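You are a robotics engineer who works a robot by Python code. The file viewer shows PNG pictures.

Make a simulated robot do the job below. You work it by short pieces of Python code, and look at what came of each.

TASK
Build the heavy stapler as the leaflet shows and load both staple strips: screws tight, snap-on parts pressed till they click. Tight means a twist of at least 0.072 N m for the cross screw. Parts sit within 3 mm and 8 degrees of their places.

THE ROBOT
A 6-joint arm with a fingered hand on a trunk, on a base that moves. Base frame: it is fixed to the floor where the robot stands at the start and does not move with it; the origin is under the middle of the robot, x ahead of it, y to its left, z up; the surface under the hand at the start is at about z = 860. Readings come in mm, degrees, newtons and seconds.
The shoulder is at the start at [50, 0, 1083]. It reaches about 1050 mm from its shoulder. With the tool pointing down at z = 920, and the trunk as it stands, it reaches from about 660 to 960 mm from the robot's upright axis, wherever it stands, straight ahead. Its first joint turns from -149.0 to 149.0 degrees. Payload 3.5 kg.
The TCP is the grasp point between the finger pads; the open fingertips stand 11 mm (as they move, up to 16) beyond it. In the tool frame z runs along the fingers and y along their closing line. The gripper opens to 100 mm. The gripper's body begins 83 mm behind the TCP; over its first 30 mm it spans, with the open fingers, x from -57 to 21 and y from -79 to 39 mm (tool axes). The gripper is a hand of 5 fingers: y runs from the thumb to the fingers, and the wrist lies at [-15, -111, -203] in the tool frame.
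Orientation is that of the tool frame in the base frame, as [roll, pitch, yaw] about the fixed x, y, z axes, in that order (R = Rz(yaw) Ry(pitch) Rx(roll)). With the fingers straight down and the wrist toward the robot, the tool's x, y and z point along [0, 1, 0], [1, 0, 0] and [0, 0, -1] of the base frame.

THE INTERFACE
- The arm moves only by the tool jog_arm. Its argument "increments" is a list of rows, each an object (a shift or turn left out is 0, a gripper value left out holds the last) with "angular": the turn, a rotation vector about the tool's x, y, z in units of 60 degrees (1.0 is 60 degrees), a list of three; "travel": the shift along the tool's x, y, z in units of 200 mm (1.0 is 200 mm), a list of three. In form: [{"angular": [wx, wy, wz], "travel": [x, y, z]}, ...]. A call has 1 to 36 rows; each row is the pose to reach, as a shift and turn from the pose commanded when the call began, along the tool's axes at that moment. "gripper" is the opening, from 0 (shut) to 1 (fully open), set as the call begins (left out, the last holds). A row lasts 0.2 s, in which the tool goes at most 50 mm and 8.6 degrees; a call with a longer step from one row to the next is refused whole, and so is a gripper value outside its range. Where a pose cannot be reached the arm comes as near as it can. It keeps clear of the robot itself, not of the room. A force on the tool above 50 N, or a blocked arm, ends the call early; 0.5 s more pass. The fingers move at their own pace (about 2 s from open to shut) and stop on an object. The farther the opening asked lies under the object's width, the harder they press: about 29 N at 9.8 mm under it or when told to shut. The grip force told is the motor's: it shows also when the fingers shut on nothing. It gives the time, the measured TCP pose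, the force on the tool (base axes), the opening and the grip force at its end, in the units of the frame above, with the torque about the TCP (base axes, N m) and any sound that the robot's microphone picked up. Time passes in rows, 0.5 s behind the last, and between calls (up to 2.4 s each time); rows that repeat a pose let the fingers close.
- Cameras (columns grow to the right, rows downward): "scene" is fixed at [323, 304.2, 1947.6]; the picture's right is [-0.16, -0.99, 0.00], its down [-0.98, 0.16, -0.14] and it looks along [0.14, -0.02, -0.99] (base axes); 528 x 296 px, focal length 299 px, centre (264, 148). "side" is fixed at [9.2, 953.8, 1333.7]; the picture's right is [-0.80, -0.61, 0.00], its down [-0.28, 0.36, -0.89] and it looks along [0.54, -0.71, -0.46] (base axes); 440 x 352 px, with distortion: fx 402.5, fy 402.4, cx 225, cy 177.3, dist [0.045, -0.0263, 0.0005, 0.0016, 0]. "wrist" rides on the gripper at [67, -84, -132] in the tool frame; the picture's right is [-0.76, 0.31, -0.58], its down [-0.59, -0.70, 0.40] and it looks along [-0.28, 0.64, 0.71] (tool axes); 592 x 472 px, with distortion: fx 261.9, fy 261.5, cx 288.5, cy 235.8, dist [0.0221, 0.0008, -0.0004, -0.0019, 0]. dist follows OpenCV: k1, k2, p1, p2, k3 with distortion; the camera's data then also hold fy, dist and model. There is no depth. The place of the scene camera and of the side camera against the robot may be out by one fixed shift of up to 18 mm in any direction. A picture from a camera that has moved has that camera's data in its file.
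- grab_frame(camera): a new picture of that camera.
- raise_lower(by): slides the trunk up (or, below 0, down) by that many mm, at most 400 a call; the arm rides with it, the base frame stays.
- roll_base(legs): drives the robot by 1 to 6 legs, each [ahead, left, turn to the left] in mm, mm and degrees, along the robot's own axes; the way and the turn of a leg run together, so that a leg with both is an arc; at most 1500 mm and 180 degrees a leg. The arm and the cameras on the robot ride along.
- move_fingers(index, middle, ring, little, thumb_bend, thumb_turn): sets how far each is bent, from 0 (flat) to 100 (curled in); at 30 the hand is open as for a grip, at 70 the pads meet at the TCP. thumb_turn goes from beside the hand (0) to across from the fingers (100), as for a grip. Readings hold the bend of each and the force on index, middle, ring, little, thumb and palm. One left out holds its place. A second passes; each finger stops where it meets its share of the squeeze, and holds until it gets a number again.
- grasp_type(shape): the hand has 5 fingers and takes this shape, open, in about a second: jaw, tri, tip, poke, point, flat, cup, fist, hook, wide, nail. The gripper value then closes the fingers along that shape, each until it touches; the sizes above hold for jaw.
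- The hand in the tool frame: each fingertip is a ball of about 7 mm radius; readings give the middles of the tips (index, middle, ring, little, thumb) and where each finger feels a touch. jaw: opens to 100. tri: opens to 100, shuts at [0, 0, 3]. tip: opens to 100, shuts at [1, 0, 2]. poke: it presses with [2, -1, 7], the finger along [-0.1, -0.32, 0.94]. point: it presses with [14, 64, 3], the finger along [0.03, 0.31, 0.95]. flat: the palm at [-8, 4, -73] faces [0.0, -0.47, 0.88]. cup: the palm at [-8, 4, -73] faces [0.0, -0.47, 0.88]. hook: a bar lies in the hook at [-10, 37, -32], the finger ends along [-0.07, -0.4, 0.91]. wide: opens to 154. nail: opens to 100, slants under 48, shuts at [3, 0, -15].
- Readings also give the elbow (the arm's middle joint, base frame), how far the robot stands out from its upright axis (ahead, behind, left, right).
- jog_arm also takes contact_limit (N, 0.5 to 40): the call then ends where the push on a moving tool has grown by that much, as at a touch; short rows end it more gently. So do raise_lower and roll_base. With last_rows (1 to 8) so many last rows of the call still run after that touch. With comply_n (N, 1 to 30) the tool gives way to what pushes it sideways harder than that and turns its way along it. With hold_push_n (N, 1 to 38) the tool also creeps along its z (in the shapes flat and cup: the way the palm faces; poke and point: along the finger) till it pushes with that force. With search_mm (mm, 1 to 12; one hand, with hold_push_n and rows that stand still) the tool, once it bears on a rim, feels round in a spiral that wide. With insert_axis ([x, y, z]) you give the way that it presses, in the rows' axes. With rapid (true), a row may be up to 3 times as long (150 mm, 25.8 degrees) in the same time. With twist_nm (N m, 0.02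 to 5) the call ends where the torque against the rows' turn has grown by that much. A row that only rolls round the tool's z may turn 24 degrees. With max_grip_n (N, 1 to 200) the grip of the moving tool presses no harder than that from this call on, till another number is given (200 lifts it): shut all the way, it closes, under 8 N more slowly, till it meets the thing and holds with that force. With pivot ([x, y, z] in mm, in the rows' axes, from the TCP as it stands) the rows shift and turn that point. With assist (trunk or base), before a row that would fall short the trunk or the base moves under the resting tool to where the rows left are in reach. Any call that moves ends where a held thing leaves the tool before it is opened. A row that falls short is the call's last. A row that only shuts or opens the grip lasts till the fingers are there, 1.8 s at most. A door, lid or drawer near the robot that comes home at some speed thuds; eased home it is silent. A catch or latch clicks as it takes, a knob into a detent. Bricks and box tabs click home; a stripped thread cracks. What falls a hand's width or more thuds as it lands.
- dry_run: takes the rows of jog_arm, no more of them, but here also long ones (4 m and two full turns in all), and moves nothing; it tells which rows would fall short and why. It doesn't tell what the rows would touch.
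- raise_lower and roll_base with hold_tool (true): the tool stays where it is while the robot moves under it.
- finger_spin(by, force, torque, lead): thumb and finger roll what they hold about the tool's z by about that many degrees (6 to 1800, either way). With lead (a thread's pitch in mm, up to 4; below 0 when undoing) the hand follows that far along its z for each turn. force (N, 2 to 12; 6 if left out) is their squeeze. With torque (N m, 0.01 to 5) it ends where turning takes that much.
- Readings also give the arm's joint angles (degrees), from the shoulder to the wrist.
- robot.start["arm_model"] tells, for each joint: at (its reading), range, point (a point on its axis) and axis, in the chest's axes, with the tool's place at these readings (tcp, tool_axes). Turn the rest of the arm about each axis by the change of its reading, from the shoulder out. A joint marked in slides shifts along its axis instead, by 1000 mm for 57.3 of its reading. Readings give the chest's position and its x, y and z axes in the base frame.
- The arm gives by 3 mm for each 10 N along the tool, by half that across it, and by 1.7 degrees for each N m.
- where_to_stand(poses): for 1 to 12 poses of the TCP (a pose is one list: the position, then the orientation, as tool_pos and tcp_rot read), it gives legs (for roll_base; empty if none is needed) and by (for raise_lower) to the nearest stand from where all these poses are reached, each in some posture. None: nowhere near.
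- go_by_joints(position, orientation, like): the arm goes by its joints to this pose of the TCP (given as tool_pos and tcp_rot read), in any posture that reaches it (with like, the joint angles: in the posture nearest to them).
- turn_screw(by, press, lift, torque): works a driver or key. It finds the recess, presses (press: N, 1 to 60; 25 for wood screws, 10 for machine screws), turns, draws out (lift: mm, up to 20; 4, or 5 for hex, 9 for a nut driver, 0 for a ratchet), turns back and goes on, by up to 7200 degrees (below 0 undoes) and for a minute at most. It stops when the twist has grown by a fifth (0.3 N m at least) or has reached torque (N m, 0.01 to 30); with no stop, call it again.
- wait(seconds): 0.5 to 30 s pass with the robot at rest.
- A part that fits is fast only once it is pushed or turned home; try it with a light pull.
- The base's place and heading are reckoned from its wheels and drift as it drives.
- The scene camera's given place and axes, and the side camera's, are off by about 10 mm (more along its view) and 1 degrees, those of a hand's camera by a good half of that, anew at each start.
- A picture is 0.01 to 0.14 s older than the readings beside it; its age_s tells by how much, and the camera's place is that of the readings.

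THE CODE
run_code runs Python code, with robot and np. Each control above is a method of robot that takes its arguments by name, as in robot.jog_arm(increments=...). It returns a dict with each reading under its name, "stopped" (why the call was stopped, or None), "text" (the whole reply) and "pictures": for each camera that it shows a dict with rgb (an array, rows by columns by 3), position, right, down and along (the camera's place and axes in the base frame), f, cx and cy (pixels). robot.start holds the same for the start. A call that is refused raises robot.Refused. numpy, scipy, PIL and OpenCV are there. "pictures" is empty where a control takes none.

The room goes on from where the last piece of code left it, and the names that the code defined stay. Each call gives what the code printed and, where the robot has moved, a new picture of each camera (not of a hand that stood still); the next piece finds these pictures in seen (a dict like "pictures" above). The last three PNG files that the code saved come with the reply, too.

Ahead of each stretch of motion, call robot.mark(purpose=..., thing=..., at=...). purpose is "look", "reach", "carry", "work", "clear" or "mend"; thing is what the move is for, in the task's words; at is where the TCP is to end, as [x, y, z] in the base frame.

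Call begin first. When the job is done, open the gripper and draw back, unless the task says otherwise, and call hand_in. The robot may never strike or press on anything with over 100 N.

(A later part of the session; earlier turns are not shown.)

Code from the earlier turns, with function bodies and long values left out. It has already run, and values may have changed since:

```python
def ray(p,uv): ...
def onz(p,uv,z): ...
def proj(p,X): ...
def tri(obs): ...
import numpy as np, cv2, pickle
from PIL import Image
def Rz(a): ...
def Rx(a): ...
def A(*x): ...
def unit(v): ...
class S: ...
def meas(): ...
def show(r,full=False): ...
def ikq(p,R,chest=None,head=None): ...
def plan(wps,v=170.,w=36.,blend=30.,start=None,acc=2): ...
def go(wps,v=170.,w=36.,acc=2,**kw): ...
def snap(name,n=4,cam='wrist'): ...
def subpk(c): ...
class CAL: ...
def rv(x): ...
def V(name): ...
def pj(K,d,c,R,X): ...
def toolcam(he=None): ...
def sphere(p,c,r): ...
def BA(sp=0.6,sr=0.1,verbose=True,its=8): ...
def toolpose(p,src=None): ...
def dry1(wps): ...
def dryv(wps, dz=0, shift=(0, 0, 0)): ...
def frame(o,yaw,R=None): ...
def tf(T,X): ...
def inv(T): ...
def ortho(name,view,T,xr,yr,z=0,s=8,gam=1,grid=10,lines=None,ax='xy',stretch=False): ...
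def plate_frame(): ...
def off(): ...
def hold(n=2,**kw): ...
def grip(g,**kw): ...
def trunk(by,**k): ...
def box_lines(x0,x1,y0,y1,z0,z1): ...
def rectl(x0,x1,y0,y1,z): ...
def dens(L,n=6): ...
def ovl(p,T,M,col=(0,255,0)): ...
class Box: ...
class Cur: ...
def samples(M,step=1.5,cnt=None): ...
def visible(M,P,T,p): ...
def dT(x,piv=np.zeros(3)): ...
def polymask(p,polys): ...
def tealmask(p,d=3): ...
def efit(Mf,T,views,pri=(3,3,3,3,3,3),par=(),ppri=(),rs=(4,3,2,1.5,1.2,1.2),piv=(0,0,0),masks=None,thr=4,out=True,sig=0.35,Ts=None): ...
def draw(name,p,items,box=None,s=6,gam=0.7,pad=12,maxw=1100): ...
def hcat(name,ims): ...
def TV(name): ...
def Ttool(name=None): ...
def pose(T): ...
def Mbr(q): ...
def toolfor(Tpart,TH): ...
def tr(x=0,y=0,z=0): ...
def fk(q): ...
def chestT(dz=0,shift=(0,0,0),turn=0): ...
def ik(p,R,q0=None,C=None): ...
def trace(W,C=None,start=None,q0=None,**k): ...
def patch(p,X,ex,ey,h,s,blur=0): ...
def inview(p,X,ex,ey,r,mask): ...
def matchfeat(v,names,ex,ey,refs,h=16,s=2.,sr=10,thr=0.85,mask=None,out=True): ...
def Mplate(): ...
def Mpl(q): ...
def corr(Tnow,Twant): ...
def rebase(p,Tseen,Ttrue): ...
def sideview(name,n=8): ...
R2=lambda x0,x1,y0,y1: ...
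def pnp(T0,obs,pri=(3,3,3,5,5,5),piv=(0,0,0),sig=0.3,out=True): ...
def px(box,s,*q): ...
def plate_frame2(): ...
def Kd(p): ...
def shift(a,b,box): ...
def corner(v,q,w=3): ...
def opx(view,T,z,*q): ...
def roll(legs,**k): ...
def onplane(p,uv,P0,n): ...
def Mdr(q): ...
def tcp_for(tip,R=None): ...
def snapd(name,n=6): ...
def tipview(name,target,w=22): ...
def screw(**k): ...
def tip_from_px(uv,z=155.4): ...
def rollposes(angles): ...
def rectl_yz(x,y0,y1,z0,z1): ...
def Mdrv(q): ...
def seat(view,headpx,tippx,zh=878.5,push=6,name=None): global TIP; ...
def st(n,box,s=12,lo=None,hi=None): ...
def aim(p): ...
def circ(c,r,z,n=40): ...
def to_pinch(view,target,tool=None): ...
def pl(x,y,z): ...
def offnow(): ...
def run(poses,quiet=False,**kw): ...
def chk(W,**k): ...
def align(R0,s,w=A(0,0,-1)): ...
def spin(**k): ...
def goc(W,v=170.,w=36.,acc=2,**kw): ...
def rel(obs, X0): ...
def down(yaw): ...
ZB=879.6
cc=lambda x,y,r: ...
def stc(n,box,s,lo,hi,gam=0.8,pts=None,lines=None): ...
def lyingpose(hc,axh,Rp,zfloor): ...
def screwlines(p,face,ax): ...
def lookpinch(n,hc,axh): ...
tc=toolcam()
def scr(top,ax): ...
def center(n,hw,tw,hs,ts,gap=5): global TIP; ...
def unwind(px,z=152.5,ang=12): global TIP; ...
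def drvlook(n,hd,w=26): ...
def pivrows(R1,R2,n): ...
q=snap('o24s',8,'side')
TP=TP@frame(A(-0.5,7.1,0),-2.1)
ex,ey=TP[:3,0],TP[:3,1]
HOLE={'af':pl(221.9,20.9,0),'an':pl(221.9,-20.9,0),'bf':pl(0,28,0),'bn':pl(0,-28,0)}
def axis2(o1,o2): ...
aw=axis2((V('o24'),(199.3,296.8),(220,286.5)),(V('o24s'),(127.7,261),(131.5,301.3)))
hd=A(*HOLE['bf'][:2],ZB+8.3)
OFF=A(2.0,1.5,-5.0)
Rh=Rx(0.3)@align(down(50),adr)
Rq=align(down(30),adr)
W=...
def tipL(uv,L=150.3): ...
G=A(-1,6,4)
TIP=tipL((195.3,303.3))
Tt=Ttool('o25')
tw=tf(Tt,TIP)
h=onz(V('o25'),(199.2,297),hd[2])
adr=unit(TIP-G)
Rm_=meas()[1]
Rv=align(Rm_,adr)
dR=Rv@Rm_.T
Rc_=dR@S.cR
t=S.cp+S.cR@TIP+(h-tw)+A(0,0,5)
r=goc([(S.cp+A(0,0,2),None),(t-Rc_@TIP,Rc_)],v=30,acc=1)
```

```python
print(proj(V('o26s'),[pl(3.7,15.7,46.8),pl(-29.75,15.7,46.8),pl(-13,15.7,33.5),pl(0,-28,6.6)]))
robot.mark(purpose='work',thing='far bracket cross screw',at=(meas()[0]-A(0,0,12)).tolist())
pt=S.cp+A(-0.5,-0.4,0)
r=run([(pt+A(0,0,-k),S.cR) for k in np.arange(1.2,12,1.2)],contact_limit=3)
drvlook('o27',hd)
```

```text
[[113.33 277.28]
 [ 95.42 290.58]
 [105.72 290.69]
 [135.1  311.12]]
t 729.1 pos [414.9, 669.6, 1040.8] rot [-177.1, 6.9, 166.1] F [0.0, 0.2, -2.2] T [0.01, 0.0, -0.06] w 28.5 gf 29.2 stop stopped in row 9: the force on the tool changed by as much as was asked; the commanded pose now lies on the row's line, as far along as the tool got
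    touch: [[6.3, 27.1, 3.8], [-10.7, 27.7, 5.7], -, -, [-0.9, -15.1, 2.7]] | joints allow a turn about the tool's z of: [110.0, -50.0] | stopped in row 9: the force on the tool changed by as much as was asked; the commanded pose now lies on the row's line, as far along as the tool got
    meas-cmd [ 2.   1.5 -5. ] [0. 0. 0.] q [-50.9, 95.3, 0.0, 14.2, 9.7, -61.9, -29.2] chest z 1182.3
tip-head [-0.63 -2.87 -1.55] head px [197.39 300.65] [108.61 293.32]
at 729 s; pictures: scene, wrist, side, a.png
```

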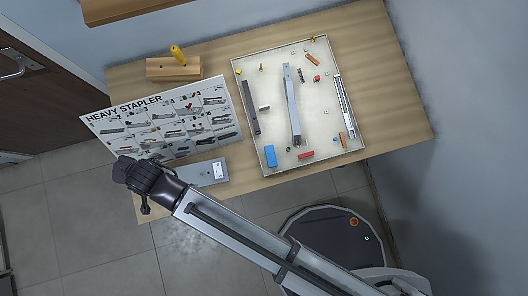

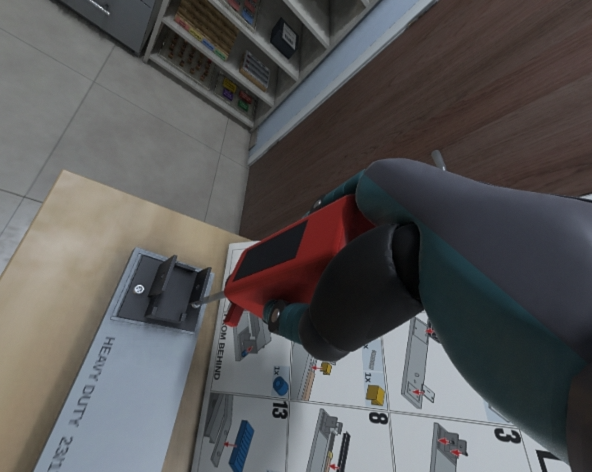

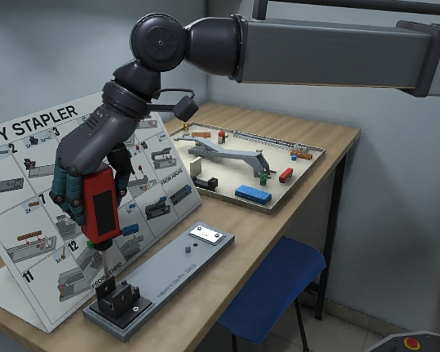

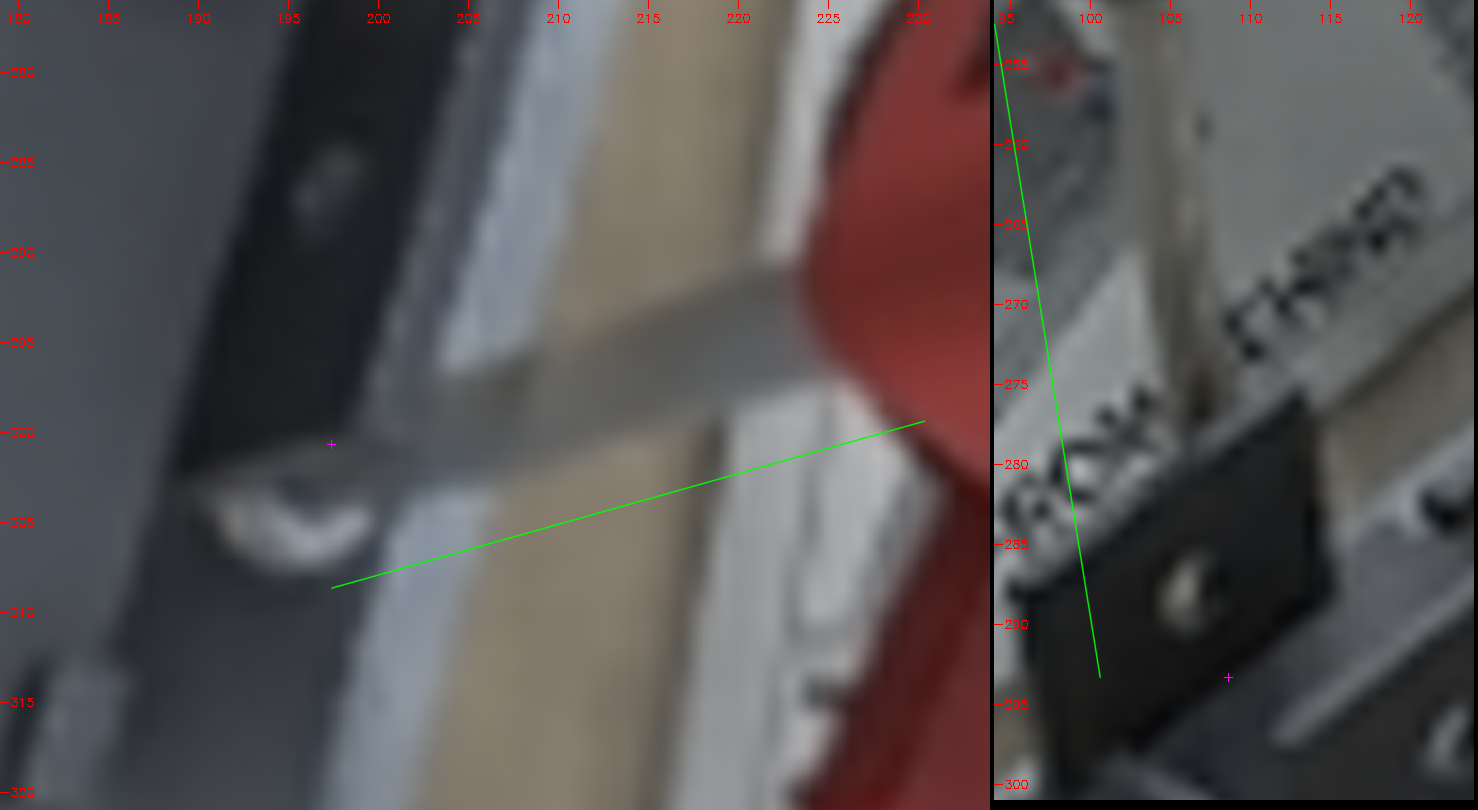

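```python
import linecache, inspect
ks=sorted([k for k in linecache.cache if k.startswith('code')], key=lambda s:int(s[4:]))
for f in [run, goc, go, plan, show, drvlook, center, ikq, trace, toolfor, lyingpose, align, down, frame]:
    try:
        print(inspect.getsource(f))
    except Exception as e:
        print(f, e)
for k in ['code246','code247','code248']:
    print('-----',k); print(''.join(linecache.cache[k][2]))
print(S.cp, meas()[0], S.last['text'])
```

```text
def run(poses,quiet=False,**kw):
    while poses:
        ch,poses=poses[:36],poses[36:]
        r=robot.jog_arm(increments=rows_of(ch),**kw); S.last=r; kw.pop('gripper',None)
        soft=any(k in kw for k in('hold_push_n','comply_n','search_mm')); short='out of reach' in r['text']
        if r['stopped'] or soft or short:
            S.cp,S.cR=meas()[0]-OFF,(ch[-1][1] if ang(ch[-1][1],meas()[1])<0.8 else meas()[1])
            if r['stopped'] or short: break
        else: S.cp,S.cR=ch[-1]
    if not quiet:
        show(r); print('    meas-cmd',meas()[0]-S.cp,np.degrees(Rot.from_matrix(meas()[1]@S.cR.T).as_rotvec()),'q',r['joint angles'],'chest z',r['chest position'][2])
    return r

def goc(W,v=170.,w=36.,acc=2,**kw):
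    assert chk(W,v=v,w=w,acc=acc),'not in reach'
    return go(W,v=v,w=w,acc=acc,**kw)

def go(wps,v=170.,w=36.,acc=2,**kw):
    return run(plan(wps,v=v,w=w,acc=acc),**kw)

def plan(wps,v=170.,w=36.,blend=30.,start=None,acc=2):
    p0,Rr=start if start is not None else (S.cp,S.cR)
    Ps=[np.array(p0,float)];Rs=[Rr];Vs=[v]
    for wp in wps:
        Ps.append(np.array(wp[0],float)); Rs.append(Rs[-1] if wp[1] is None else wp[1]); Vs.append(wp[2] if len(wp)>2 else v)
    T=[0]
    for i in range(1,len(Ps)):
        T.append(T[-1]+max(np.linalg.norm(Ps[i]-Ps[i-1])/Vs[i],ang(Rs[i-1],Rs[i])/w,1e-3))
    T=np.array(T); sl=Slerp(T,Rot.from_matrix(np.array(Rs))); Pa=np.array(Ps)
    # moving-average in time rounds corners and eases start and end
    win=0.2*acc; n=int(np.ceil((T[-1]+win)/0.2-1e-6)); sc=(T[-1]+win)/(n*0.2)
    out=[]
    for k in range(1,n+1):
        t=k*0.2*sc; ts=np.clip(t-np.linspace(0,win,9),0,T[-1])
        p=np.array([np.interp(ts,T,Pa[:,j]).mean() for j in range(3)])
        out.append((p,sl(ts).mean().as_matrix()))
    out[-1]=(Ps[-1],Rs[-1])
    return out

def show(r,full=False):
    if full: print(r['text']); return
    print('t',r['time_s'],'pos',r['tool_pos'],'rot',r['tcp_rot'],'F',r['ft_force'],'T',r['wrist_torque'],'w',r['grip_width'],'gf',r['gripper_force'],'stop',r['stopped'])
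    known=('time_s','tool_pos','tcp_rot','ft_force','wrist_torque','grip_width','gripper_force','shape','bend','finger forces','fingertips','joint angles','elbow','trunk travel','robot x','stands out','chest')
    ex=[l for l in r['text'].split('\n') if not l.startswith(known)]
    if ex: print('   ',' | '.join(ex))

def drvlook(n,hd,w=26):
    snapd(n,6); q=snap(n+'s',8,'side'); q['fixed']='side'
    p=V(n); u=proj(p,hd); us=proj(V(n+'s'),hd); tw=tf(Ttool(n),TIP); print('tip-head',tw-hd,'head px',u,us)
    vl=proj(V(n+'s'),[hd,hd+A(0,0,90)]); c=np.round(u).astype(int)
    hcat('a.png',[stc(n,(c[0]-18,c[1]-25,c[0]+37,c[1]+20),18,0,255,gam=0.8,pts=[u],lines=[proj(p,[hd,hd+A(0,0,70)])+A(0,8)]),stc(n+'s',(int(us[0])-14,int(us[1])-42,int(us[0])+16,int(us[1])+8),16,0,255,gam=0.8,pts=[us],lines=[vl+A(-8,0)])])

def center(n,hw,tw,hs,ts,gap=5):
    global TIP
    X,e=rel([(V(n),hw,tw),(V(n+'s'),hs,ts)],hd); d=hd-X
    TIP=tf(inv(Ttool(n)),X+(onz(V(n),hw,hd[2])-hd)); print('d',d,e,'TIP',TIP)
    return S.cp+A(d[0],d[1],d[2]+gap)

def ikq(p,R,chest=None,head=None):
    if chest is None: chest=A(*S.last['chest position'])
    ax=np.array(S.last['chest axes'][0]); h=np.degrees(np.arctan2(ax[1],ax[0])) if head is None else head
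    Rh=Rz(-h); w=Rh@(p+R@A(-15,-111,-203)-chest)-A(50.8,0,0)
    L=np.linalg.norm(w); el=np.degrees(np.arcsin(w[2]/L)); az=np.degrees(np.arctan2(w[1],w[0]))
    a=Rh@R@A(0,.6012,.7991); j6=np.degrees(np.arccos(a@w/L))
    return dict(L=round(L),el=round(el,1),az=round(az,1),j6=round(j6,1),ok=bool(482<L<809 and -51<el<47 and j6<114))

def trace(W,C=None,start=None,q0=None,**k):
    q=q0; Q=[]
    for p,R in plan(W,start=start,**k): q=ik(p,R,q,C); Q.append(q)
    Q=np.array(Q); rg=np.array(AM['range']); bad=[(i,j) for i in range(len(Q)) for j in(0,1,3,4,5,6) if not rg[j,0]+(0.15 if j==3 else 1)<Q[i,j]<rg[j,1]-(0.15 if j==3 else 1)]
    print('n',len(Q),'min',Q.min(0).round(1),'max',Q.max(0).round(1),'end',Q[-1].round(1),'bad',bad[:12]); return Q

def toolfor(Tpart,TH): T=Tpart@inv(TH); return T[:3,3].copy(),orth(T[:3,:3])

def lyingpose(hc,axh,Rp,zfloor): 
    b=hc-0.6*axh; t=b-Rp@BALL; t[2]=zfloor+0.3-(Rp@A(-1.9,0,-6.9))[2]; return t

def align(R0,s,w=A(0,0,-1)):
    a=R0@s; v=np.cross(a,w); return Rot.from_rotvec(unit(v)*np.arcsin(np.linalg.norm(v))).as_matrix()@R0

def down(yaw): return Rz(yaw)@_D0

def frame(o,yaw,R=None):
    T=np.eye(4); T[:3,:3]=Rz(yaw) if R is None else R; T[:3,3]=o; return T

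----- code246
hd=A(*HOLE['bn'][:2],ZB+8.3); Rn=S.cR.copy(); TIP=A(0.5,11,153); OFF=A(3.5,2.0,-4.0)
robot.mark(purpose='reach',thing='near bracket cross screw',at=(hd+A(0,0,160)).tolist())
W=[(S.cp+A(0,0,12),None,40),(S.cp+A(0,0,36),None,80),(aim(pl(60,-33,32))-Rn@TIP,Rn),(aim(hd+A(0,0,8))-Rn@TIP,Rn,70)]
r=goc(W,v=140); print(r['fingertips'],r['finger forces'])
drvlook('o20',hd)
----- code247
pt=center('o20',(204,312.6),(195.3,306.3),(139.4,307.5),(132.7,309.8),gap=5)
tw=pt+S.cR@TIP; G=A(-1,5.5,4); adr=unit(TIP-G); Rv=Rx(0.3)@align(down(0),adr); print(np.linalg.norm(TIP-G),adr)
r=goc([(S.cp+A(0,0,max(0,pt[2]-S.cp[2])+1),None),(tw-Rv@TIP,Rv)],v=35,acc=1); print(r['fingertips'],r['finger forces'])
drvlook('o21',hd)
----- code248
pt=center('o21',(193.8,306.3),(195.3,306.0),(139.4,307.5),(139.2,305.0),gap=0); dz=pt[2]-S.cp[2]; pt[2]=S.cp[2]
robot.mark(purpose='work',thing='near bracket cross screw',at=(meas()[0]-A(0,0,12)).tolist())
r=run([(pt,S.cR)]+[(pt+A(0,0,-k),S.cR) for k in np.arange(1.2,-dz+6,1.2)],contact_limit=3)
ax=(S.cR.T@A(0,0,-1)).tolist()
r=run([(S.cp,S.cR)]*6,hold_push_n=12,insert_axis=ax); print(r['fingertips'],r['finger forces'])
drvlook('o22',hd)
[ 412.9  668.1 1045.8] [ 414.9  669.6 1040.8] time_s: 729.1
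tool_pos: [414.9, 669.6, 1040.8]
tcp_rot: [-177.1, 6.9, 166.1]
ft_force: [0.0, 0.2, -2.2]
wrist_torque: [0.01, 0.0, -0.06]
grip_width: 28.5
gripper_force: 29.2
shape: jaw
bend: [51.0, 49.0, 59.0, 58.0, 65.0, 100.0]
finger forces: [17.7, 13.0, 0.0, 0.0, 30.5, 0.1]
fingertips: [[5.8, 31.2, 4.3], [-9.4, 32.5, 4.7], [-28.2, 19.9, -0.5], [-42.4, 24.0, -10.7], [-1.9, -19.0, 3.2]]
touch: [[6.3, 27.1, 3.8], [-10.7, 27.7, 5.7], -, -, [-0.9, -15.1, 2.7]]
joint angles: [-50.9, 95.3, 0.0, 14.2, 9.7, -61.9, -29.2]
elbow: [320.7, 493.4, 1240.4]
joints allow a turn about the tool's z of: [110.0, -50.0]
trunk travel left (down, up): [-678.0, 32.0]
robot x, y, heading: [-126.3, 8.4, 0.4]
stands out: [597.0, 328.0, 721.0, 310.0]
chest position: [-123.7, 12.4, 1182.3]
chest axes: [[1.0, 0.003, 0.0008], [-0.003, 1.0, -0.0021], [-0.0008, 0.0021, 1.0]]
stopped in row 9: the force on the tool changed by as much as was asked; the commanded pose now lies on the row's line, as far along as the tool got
at 729 s; pictures: none, as the robot has not moved
```

```python
robot.mark(purpose='work',thing='far bracket cross screw',at=(meas()[0]-A(0,0,8)).tolist())
ax=(S.cR.T@A(0,0,-1)).tolist(); done=False
for k in range(6):
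    r=run([(S.cp,S.cR)]*(6 if k==0 else 4),hold_push_n=13,insert_axis=ax)
    if 'click' in r['text'] or 'crack' in r['text'] or abs(r['wrist_torque'][2])>0.25: done=True; break
    if r['tool_pos'][2]<1026 or r['stopped']: break
print(done,r['fingertips'],r['finger forces'])
if done:
    robot.mark(purpose='clear',thing='far bracket cross screw',at=(meas()[0]+A(0,0,30)).tolist())
    hb=A(*HOLE['bf'][:2],ZB+2.5); Tt=frame(meas()[0],0,meas()[1]); TIPn=TIP*151/153.1
    t=S.cp+S.cR@TIPn; R0_=S.cR.copy()
    r=run([(t+A(0,0,h_)-Rz(a)@R0_@TIPn,Rz(a)@R0_) for a,h_ in((4,2.5),(9,4),(12,4.5),(13,5),(13,9),(13,15),(13,25))]); print(r['fingertips'],r['finger forces'])
drvlook('o28',A(*HOLE['bf'][:2],ZB+3.4))
```

```text
t 730.6 pos [414.9, 671.9, 1038.9] rot [-177.1, 6.9, 166.1] F [0.2, -1.0, 8.3] T [0.0, 0.01, 0.03] w 28.6 gf 28.8 stop None
    mean force: [-0.06, -0.3, 7.03] | touch: [[6.2, 27.5, 4.2], [-10.4, 27.9, 5.9], -, -, [-0.1, -14.7, 2.9]] | joints allow a turn about the tool's z of: [110.0, -50.0]
    meas-cmd [ 2.   1.5 -5. ] [0. 0. 0.] q [-50.9, 95.1, 0.0, 14.2, 9.7, -61.7, -29.2] chest z 1183.2
t 732.1 pos [414.4, 671.0, 1036.8] rot [-177.1, 7.0, 166.1] F [-0.1, 0.2, 8.1] T [0.01, -0.01, 0.02] w 28.6 gf 28.7 stop None
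    mean force: [-0.36, -0.43, 8.45] | touch: [[6.3, 27.5, 3.5], [-11.1, 27.8, 5.7], -, -, [0.1, -15.2, 3.0]] | joints allow a turn about the tool's z of: [110.0, -50.0]
    meas-cmd [ 2.   1.5 -5. ] [-0.02 -0.1  -0.  ] q [-50.9, 95.0, 0.0, 14.2, 9.7, -61.6, -29.2] chest z 1183.2
t 733.5 pos [415.0, 671.4, 1035.7] rot [-177.2, 6.8, 166.1] F [-0.5, 0.5, 9.2] T [0.0, 0.0, -0.01] w 28.9 gf 28.9 stop None
    mean force: [-0.02, -0.33, 8.06] | touch: [[6.3, 26.4, 3.9], [-11.0, 27.8, 5.5], -, -, [-1.7, -15.2, 2.6]] | joints allow a turn about the tool's z of: [110.0, -50.0]
    meas-cmd [ 2.   1.5 -5. ] [0.12 0.07 0.01] q [-50.9, 94.8, 0.0, 14.2, 9.8, -61.4, -29.3] chest z 1183.3
t 735.3 pos [415.2, 672.3, 1035.2] rot [-178.0, 6.8, 167.6] F [0.6, 3.3, 10.2] T [0.43, 0.02, 0.88] w 29.9 gf 28.8 stop None
    mean force: [-0.65, 3.54, 8.12] | touch: [[6.0, 24.4, 3.7], [-9.5, 31.7, 4.8], -, -, [-9.0, -13.3, 1.7]] | joints allow a turn about the tool's z of: [110.0, -50.0] | heard: click
    meas-cmd [ 2.   1.5 -5. ] [0. 0. 0.] q [-50.6, 94.6, 0.0, 14.1, 11.6, -60.7, -31.5] chest z 1183.3
True [[7.8, 29.3, 3.9], [-8.0, 35.3, 4.7], [-28.2, 19.9, -0.5], [-42.4, 24.0, -10.7], [-11.2, -18.9, 3.1]] [16.9, 20.0, 0.0, 0.0, 34.5, 0.1]
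t 737.2 pos [418.1, 670.4, 1054.4] rot [-176.8, 6.8, 179.5] F [0.9, 0.2, -2.5] T [-0.01, -0.14, -0.01] w 26.6 gf 29.3 stop None
    touch: [[2.6, 27.4, 4.3], [-10.5, 19.2, 4.0], -, -, [15.5, -14.3, 2.6]] | joints allow a turn about the tool's z of: [120.0, -40.0]
    meas-cmd [  3.06   0.28 -10.8 ] [-1.19 -0.   -1.24] q [-49.0, 96.3, 0.0, 15.0, 18.1, -66.6, -45.1] chest z 1183.5
[[2.0, 29.1, 3.0], [-13.1, 25.2, 4.5], [-28.2, 19.9, -0.5], [-42.4, 24.0, -10.7], [16.6, -17.7, 2.6]] [21.0, 7.1, 0.0, 0.0, 27.7, 0.0]
tip-head [ 0.77 -1.85 17.14] head px [189.38 303.13] [109.   295.72]
at 737 s; pictures: scene, wrist, side, a.png
```

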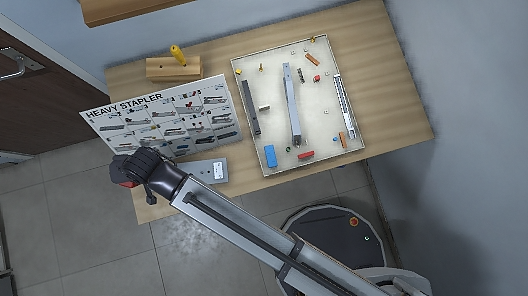

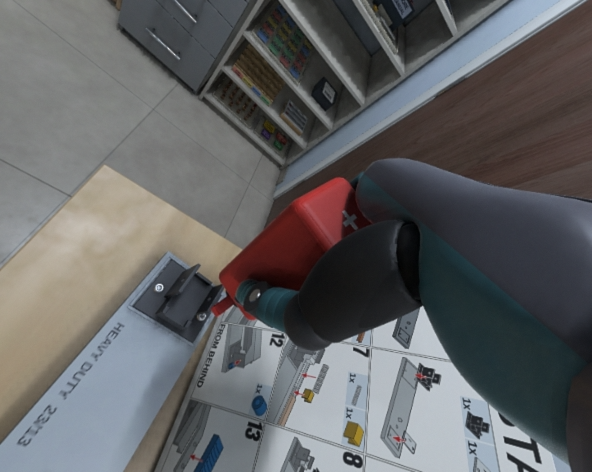

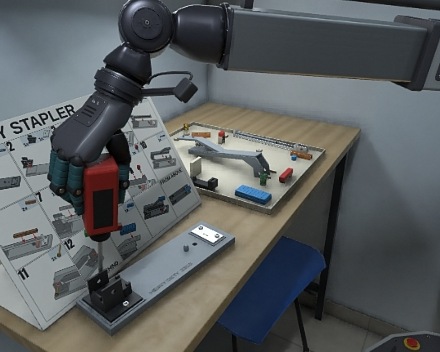

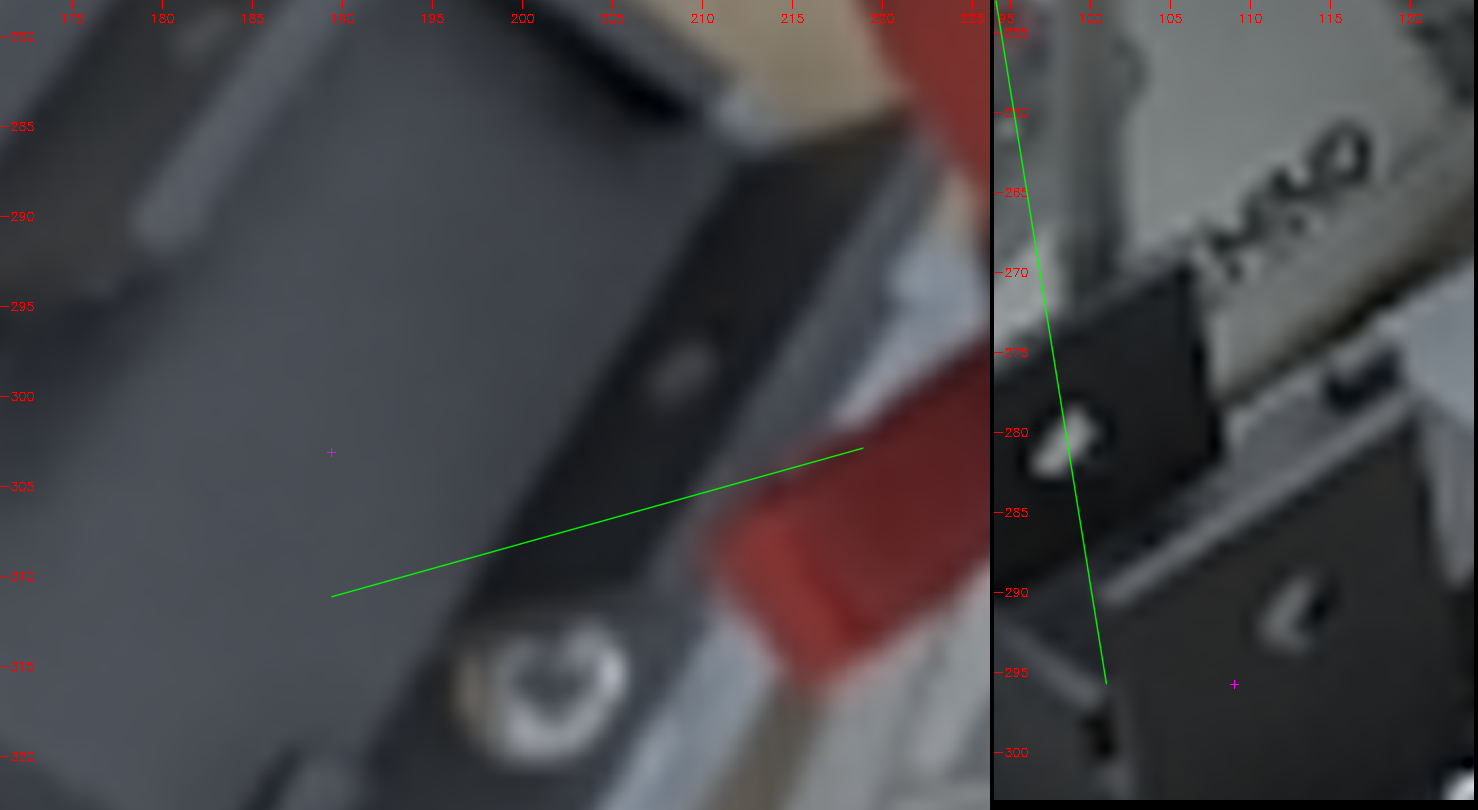

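```python
a=ortho(None,'o28',TP,(-60,170),(-80,90),z=0,s=5,gam=0.8,grid=10)
a2=ortho(None,'o27',TP,(-60,170),(-80,90),z=0,s=5,gam=0.8,grid=10)
Image.fromarray(np.vstack([a,a2])).save('a.png')
hcat('b.png',[stc('o28s',(30,120,250,345),4,0,255,gam=0.7),stc('o27s',(30,120,250,345),4,0,255,gam=0.7)])
hcat('c.png',[stc('o28',(130,160,430,370),3,0,255,gam=0.7),stc('o27',(130,160,430,370),3,0,255,gam=0.7)])
```

```text
at 737 s; pictures: a.png, b.png, c.png
```

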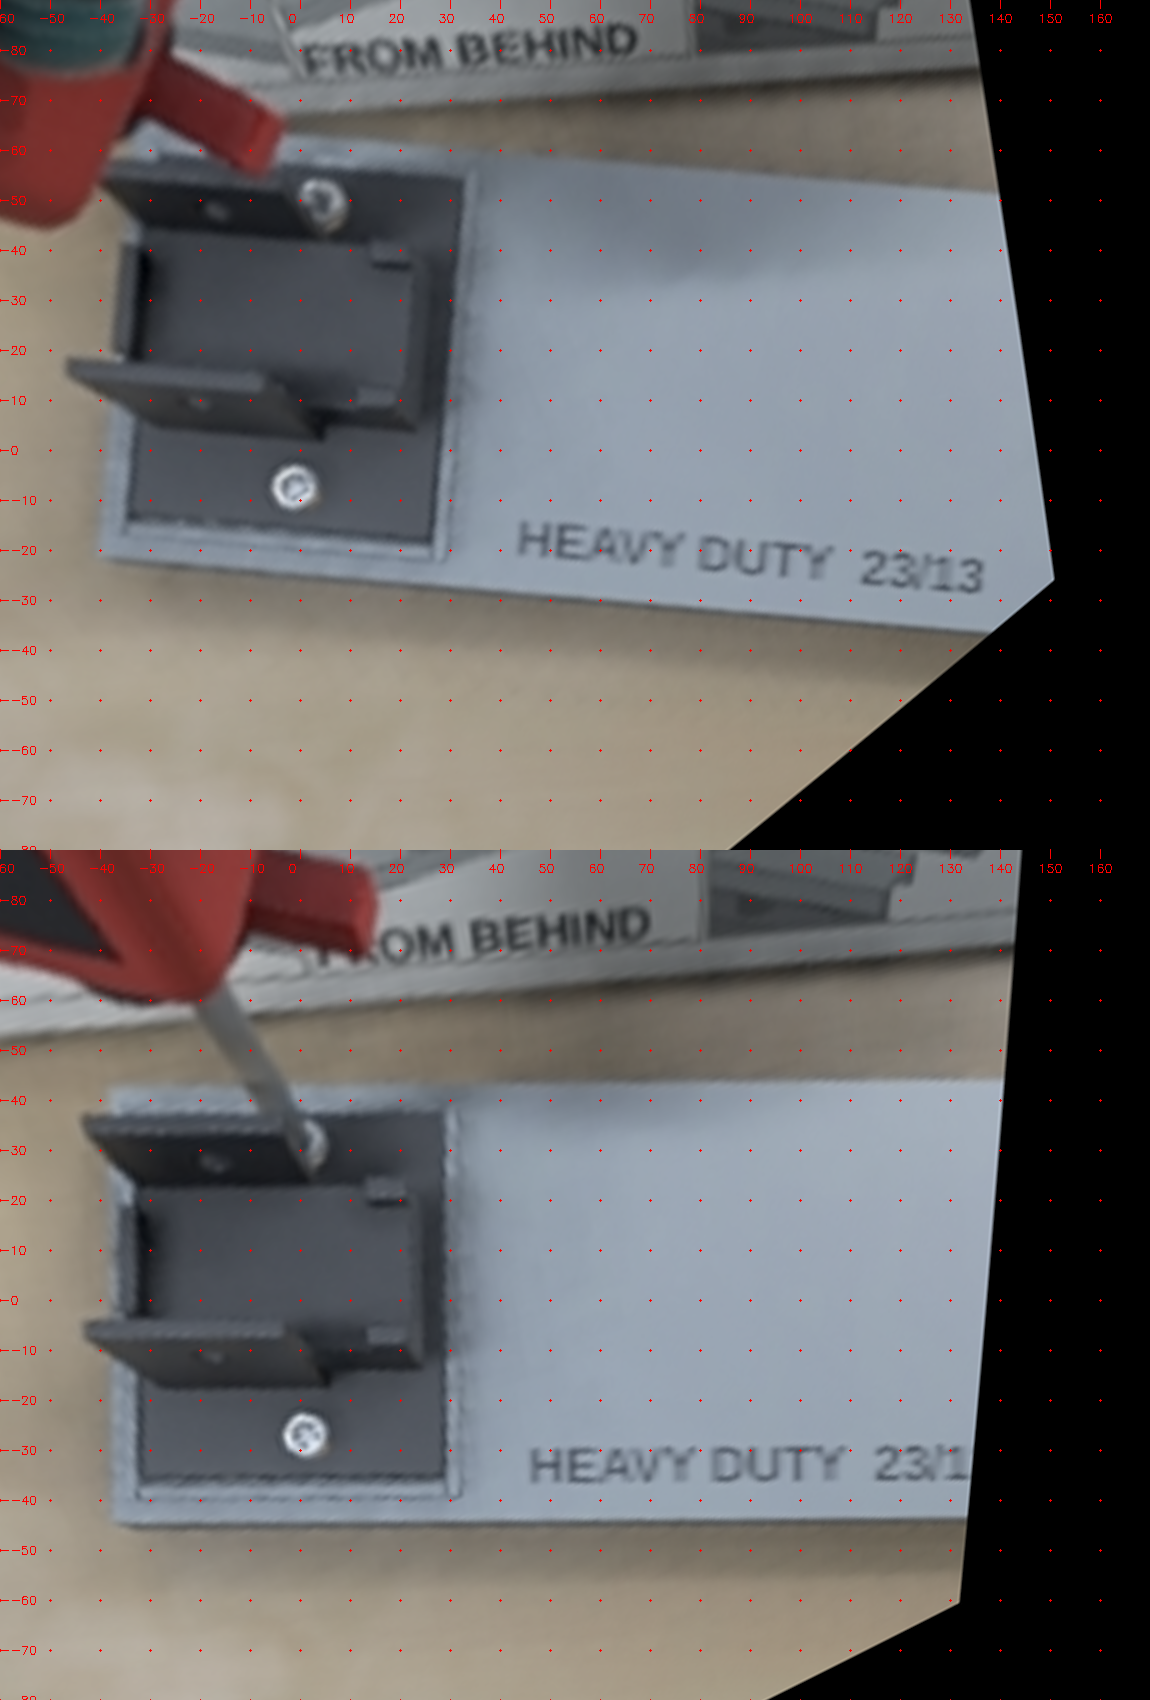

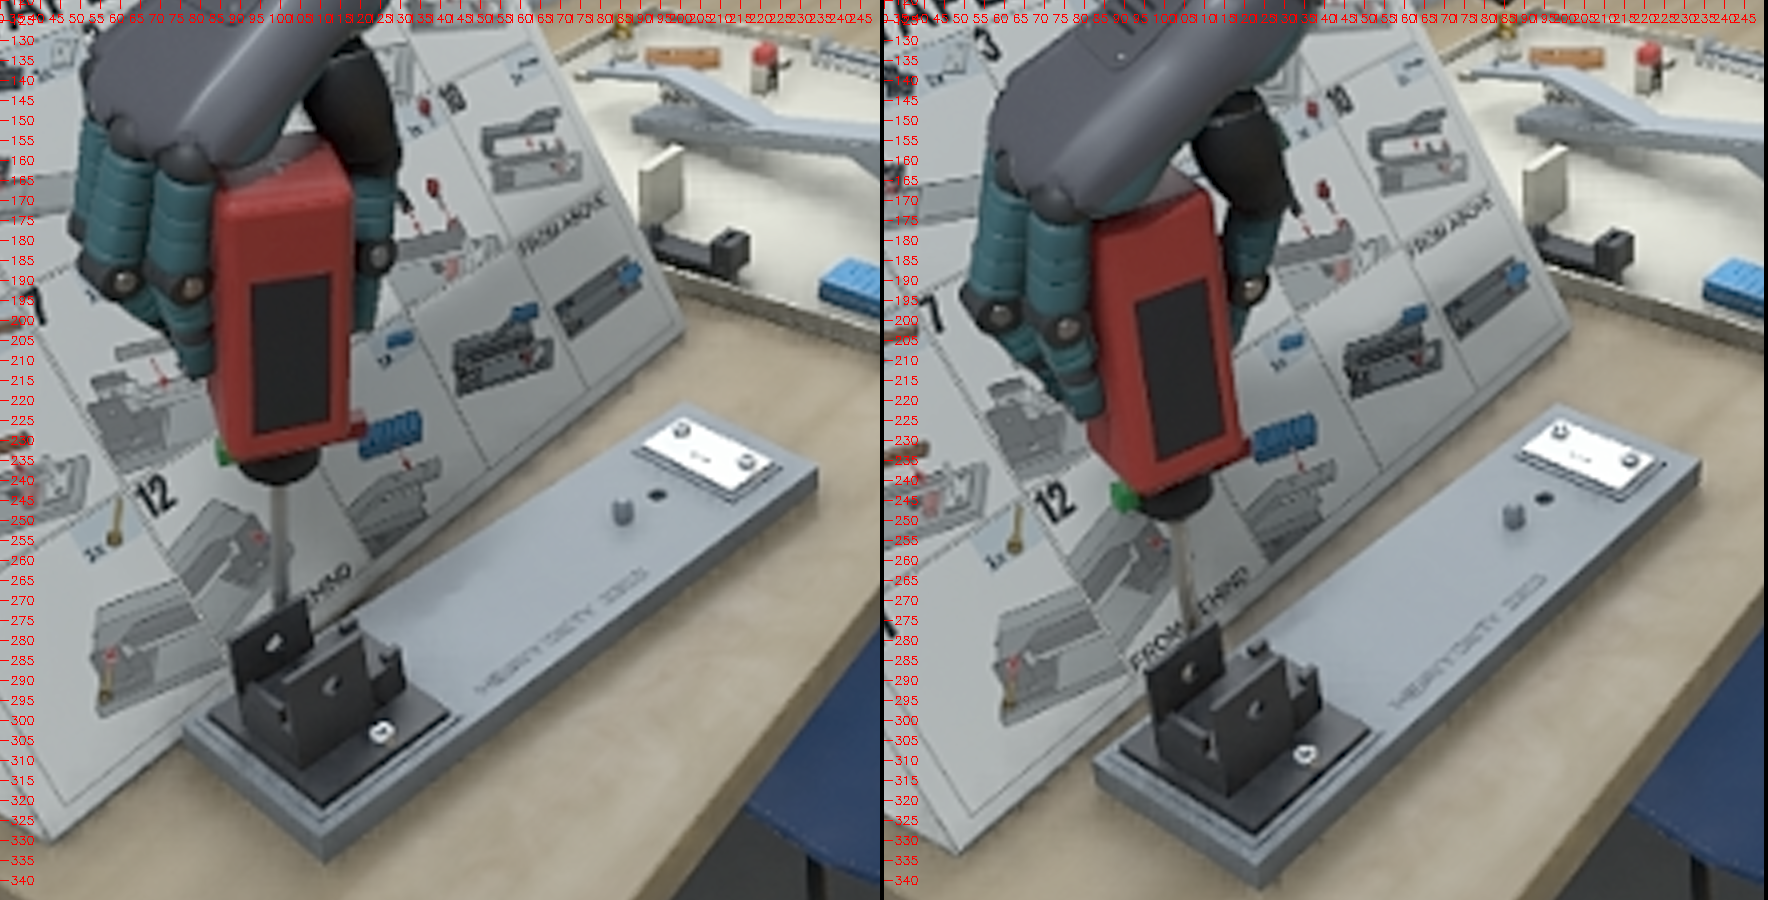

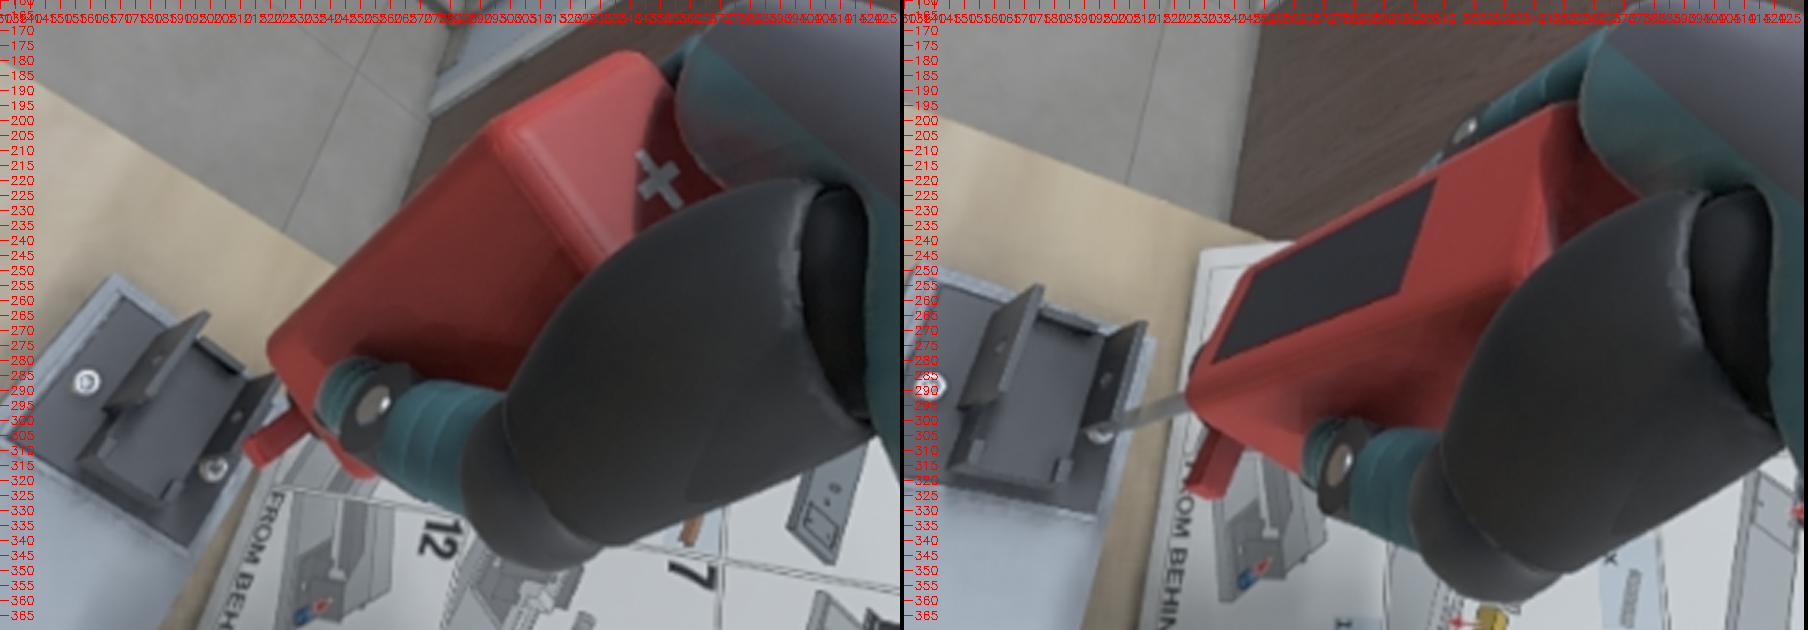

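```python
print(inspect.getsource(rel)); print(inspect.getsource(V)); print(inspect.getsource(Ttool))
q=snap('o28c',6,'scene'); q['fixed']='scene'
hcat('a.png',[stc('o28',(200,165,380,330),6,0,200,gam=0.7),stc('o28s',(70,145,135,315),6,0,255,gam=0.7)])
hcat('b.png',[stc('o28c',(95,135,235,215),10,0,255,gam=0.7)])
print(S.last['fingertips'],S.last['touch'])
```

```text
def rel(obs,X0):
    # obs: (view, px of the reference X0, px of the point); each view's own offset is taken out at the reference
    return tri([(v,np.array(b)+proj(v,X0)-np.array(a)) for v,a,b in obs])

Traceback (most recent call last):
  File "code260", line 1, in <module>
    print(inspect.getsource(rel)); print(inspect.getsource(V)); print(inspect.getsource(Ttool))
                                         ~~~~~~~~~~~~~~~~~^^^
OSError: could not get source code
at 737 s; pictures: none, as the robot has not moved
```

```python
q=snap('o28c',6,'scene'); q['fixed']='scene'
hcat('a.png',[stc('o28',(200,165,380,330),6,0,200,gam=0.7),stc('o28s',(70,145,135,315),6,0,255,gam=0.7)])
hcat('b.png',[stc('o28c',(95,135,235,215),10,0,255,gam=0.7)])
print(S.last['fingertips'],S.last['touch']); print(CAL.__dict__.keys())
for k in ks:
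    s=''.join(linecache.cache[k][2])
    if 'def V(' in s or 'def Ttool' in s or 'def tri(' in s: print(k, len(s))
```

```text
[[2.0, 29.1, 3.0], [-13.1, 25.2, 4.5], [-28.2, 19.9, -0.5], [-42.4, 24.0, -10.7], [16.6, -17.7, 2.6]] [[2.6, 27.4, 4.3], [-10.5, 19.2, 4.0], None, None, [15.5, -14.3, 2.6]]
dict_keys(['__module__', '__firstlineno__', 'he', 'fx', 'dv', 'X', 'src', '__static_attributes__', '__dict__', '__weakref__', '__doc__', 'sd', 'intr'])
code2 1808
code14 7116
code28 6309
at 737 s; pictures: a.png, b.png
```

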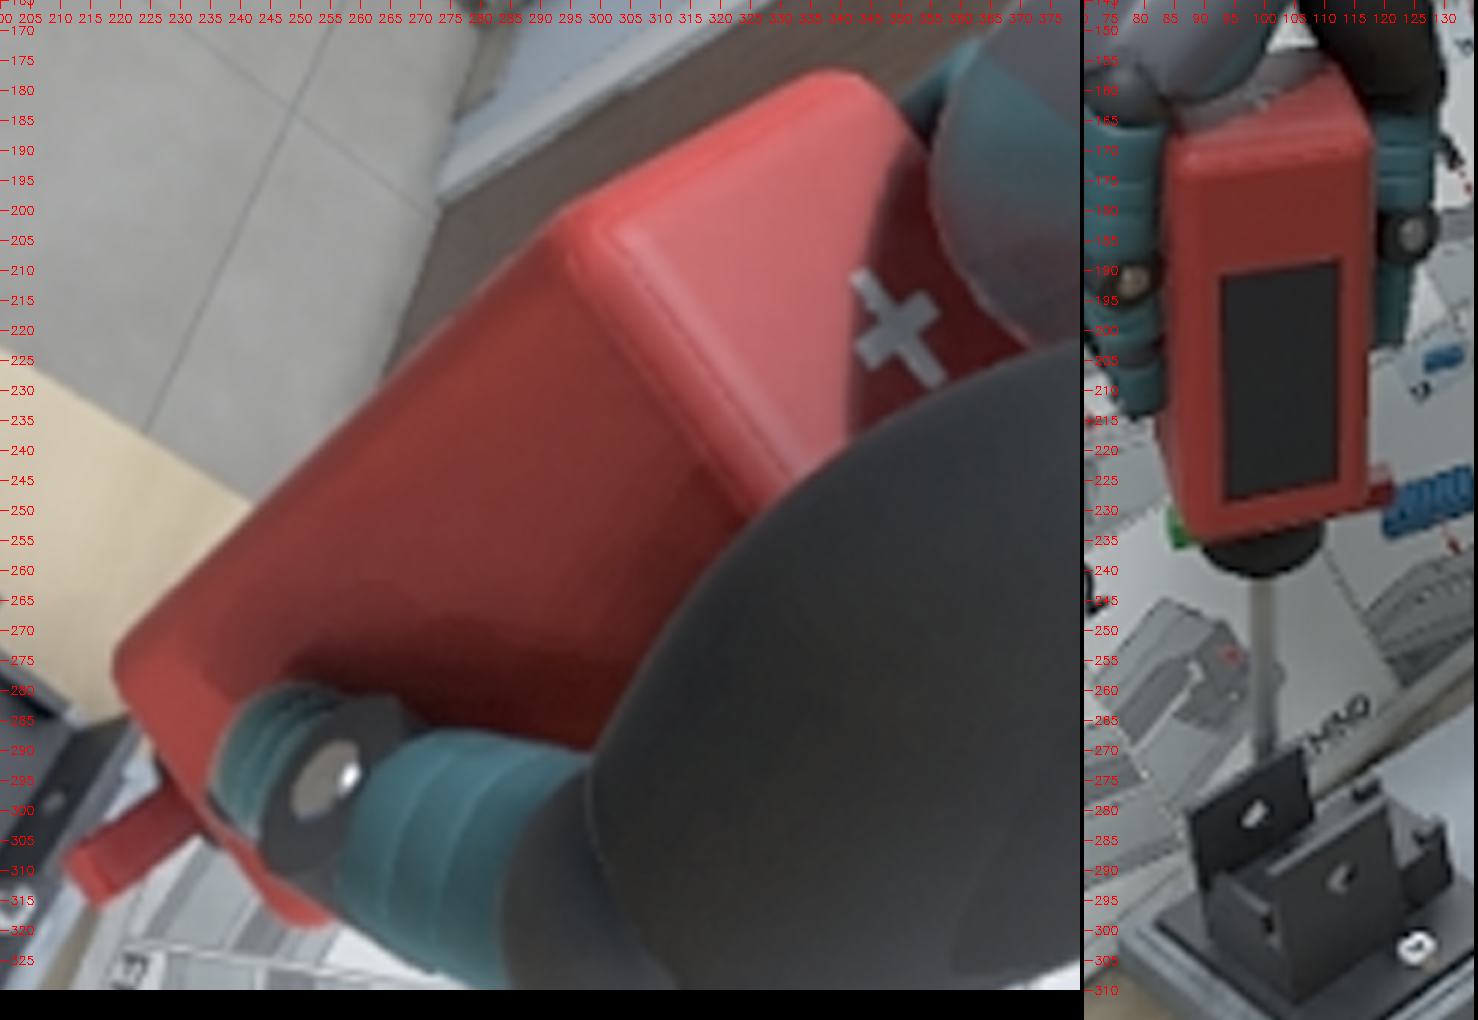

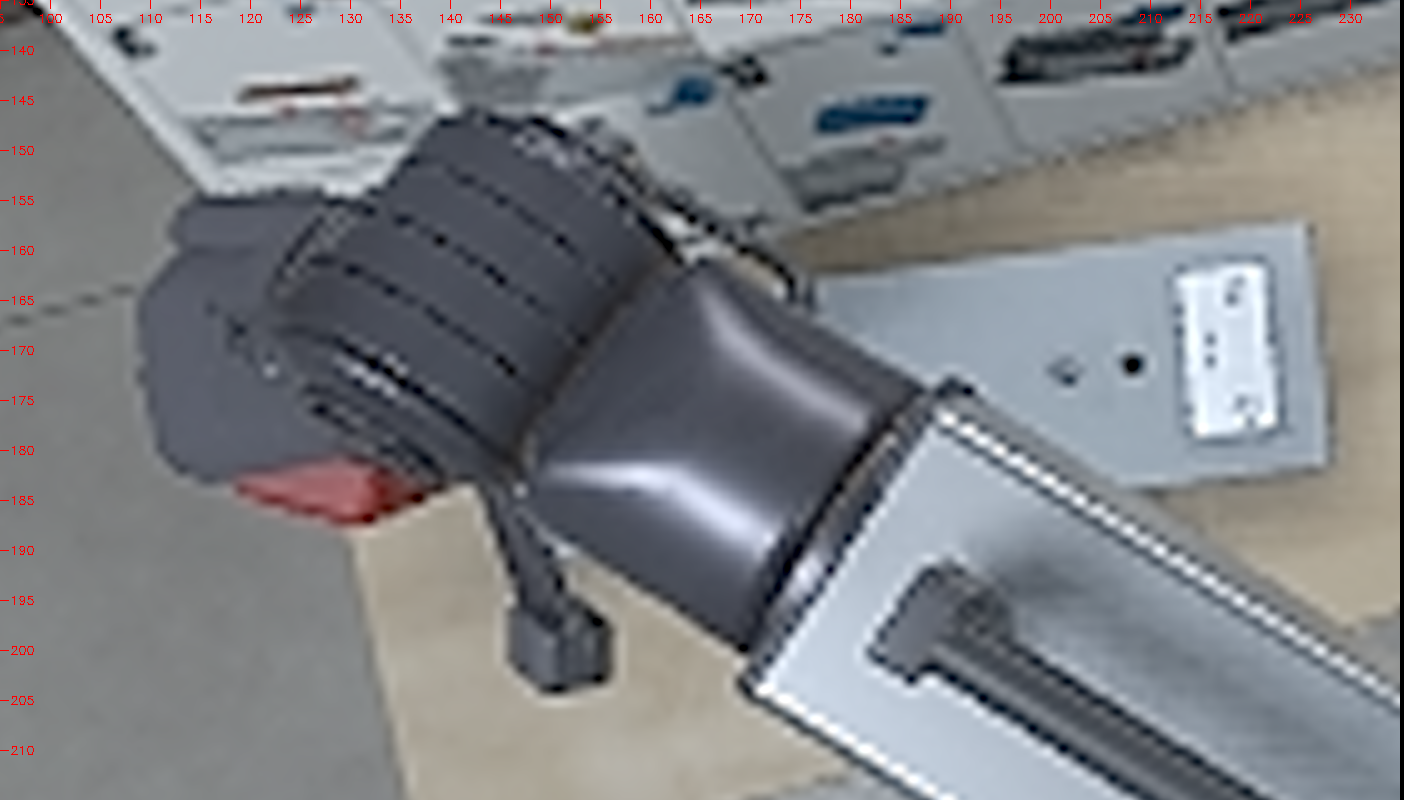

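```python
Tt=Ttool('o28')
aw=axis2((V('o28'),(291,204),(221,270)),(V('o28s'),(99.7,243),(100.4,269))); print('axis',aw,'tool',Tt[:3,:3].T@aw)
X,e=tri([(V('o28'),(349.6,219.5)),(V('o28s'),(99.5,162))]); print('top',X,e,tf(inv(Tt),X))
# plate pose
bn=onz(V('o28'),(158.8,287.5),ZB+3); bf=onz(V('o28'),(201.5,316),ZB+3); print(tf(inv(TP),bn),tf(inv(TP),bf))
for L in (195,200,205): print(L,X+aw*L,tf(inv(TP),X+aw*L),tf(inv(Tt),X+aw*L))
print(proj(V('o28s'),[X,X+aw*100,X+aw*150,X+aw*200]),proj(V('o28'),[X+aw*150,X+aw*200]))
print(tf(inv(TP),onz(V('o28c'),(208.2,171.4),876.4)),tf(inv(TP),onz(V('o28c'),(218.4,164),882)),tf(inv(TP),onz(V('o28c'),(219.8,176),882)))
Tt7=Ttool('o27'); print('o27 top est',proj(V('o27s'),[tf(Tt7,A(16.1,13.9,153.1)+unit(A(-17.1,-7.9,-149.1))*L) for L in (195,200,205,210)]))
```

```text
axis [ 0.18 -0.01 -0.98] tool [-0.06  0.05  1.  ]
top [ 396.55  675.9  1118.64] [array([-0.3,  0. ]), array([-0.1, -0.1])] [ 14.92   1.7  -66.47]
[ 0.75 -8.24  6.23] [ 5.76 47.37  6.23]
195 [432.27 674.67 926.94] [ 3.6  39.31 50.57] [  2.25  11.47 127.87]
200 [433.19 674.64 922.02] [ 3.69 40.22 45.65] [  1.92  11.72 132.86]
205 [434.1  674.61 917.11] [ 3.77 41.13 40.74] [  1.6   11.97 137.84]
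[[ 99.44 161.92]
 [101.04 222.16]
 [101.68 248.08]
 [102.23 271.71]] [[230.09 296.82]
 [212.89 307.98]]
[185.44   4.86   0.03] [226.91  22.45   5.63] [223.57 -20.52   5.63]
o27 top est [[ 93.16 182.66]
 [ 92.63 179.34]
 [ 92.09 175.98]
 [ 91.55 172.6 ]]
at 737 s; pictures: none, as the robot has not moved
```

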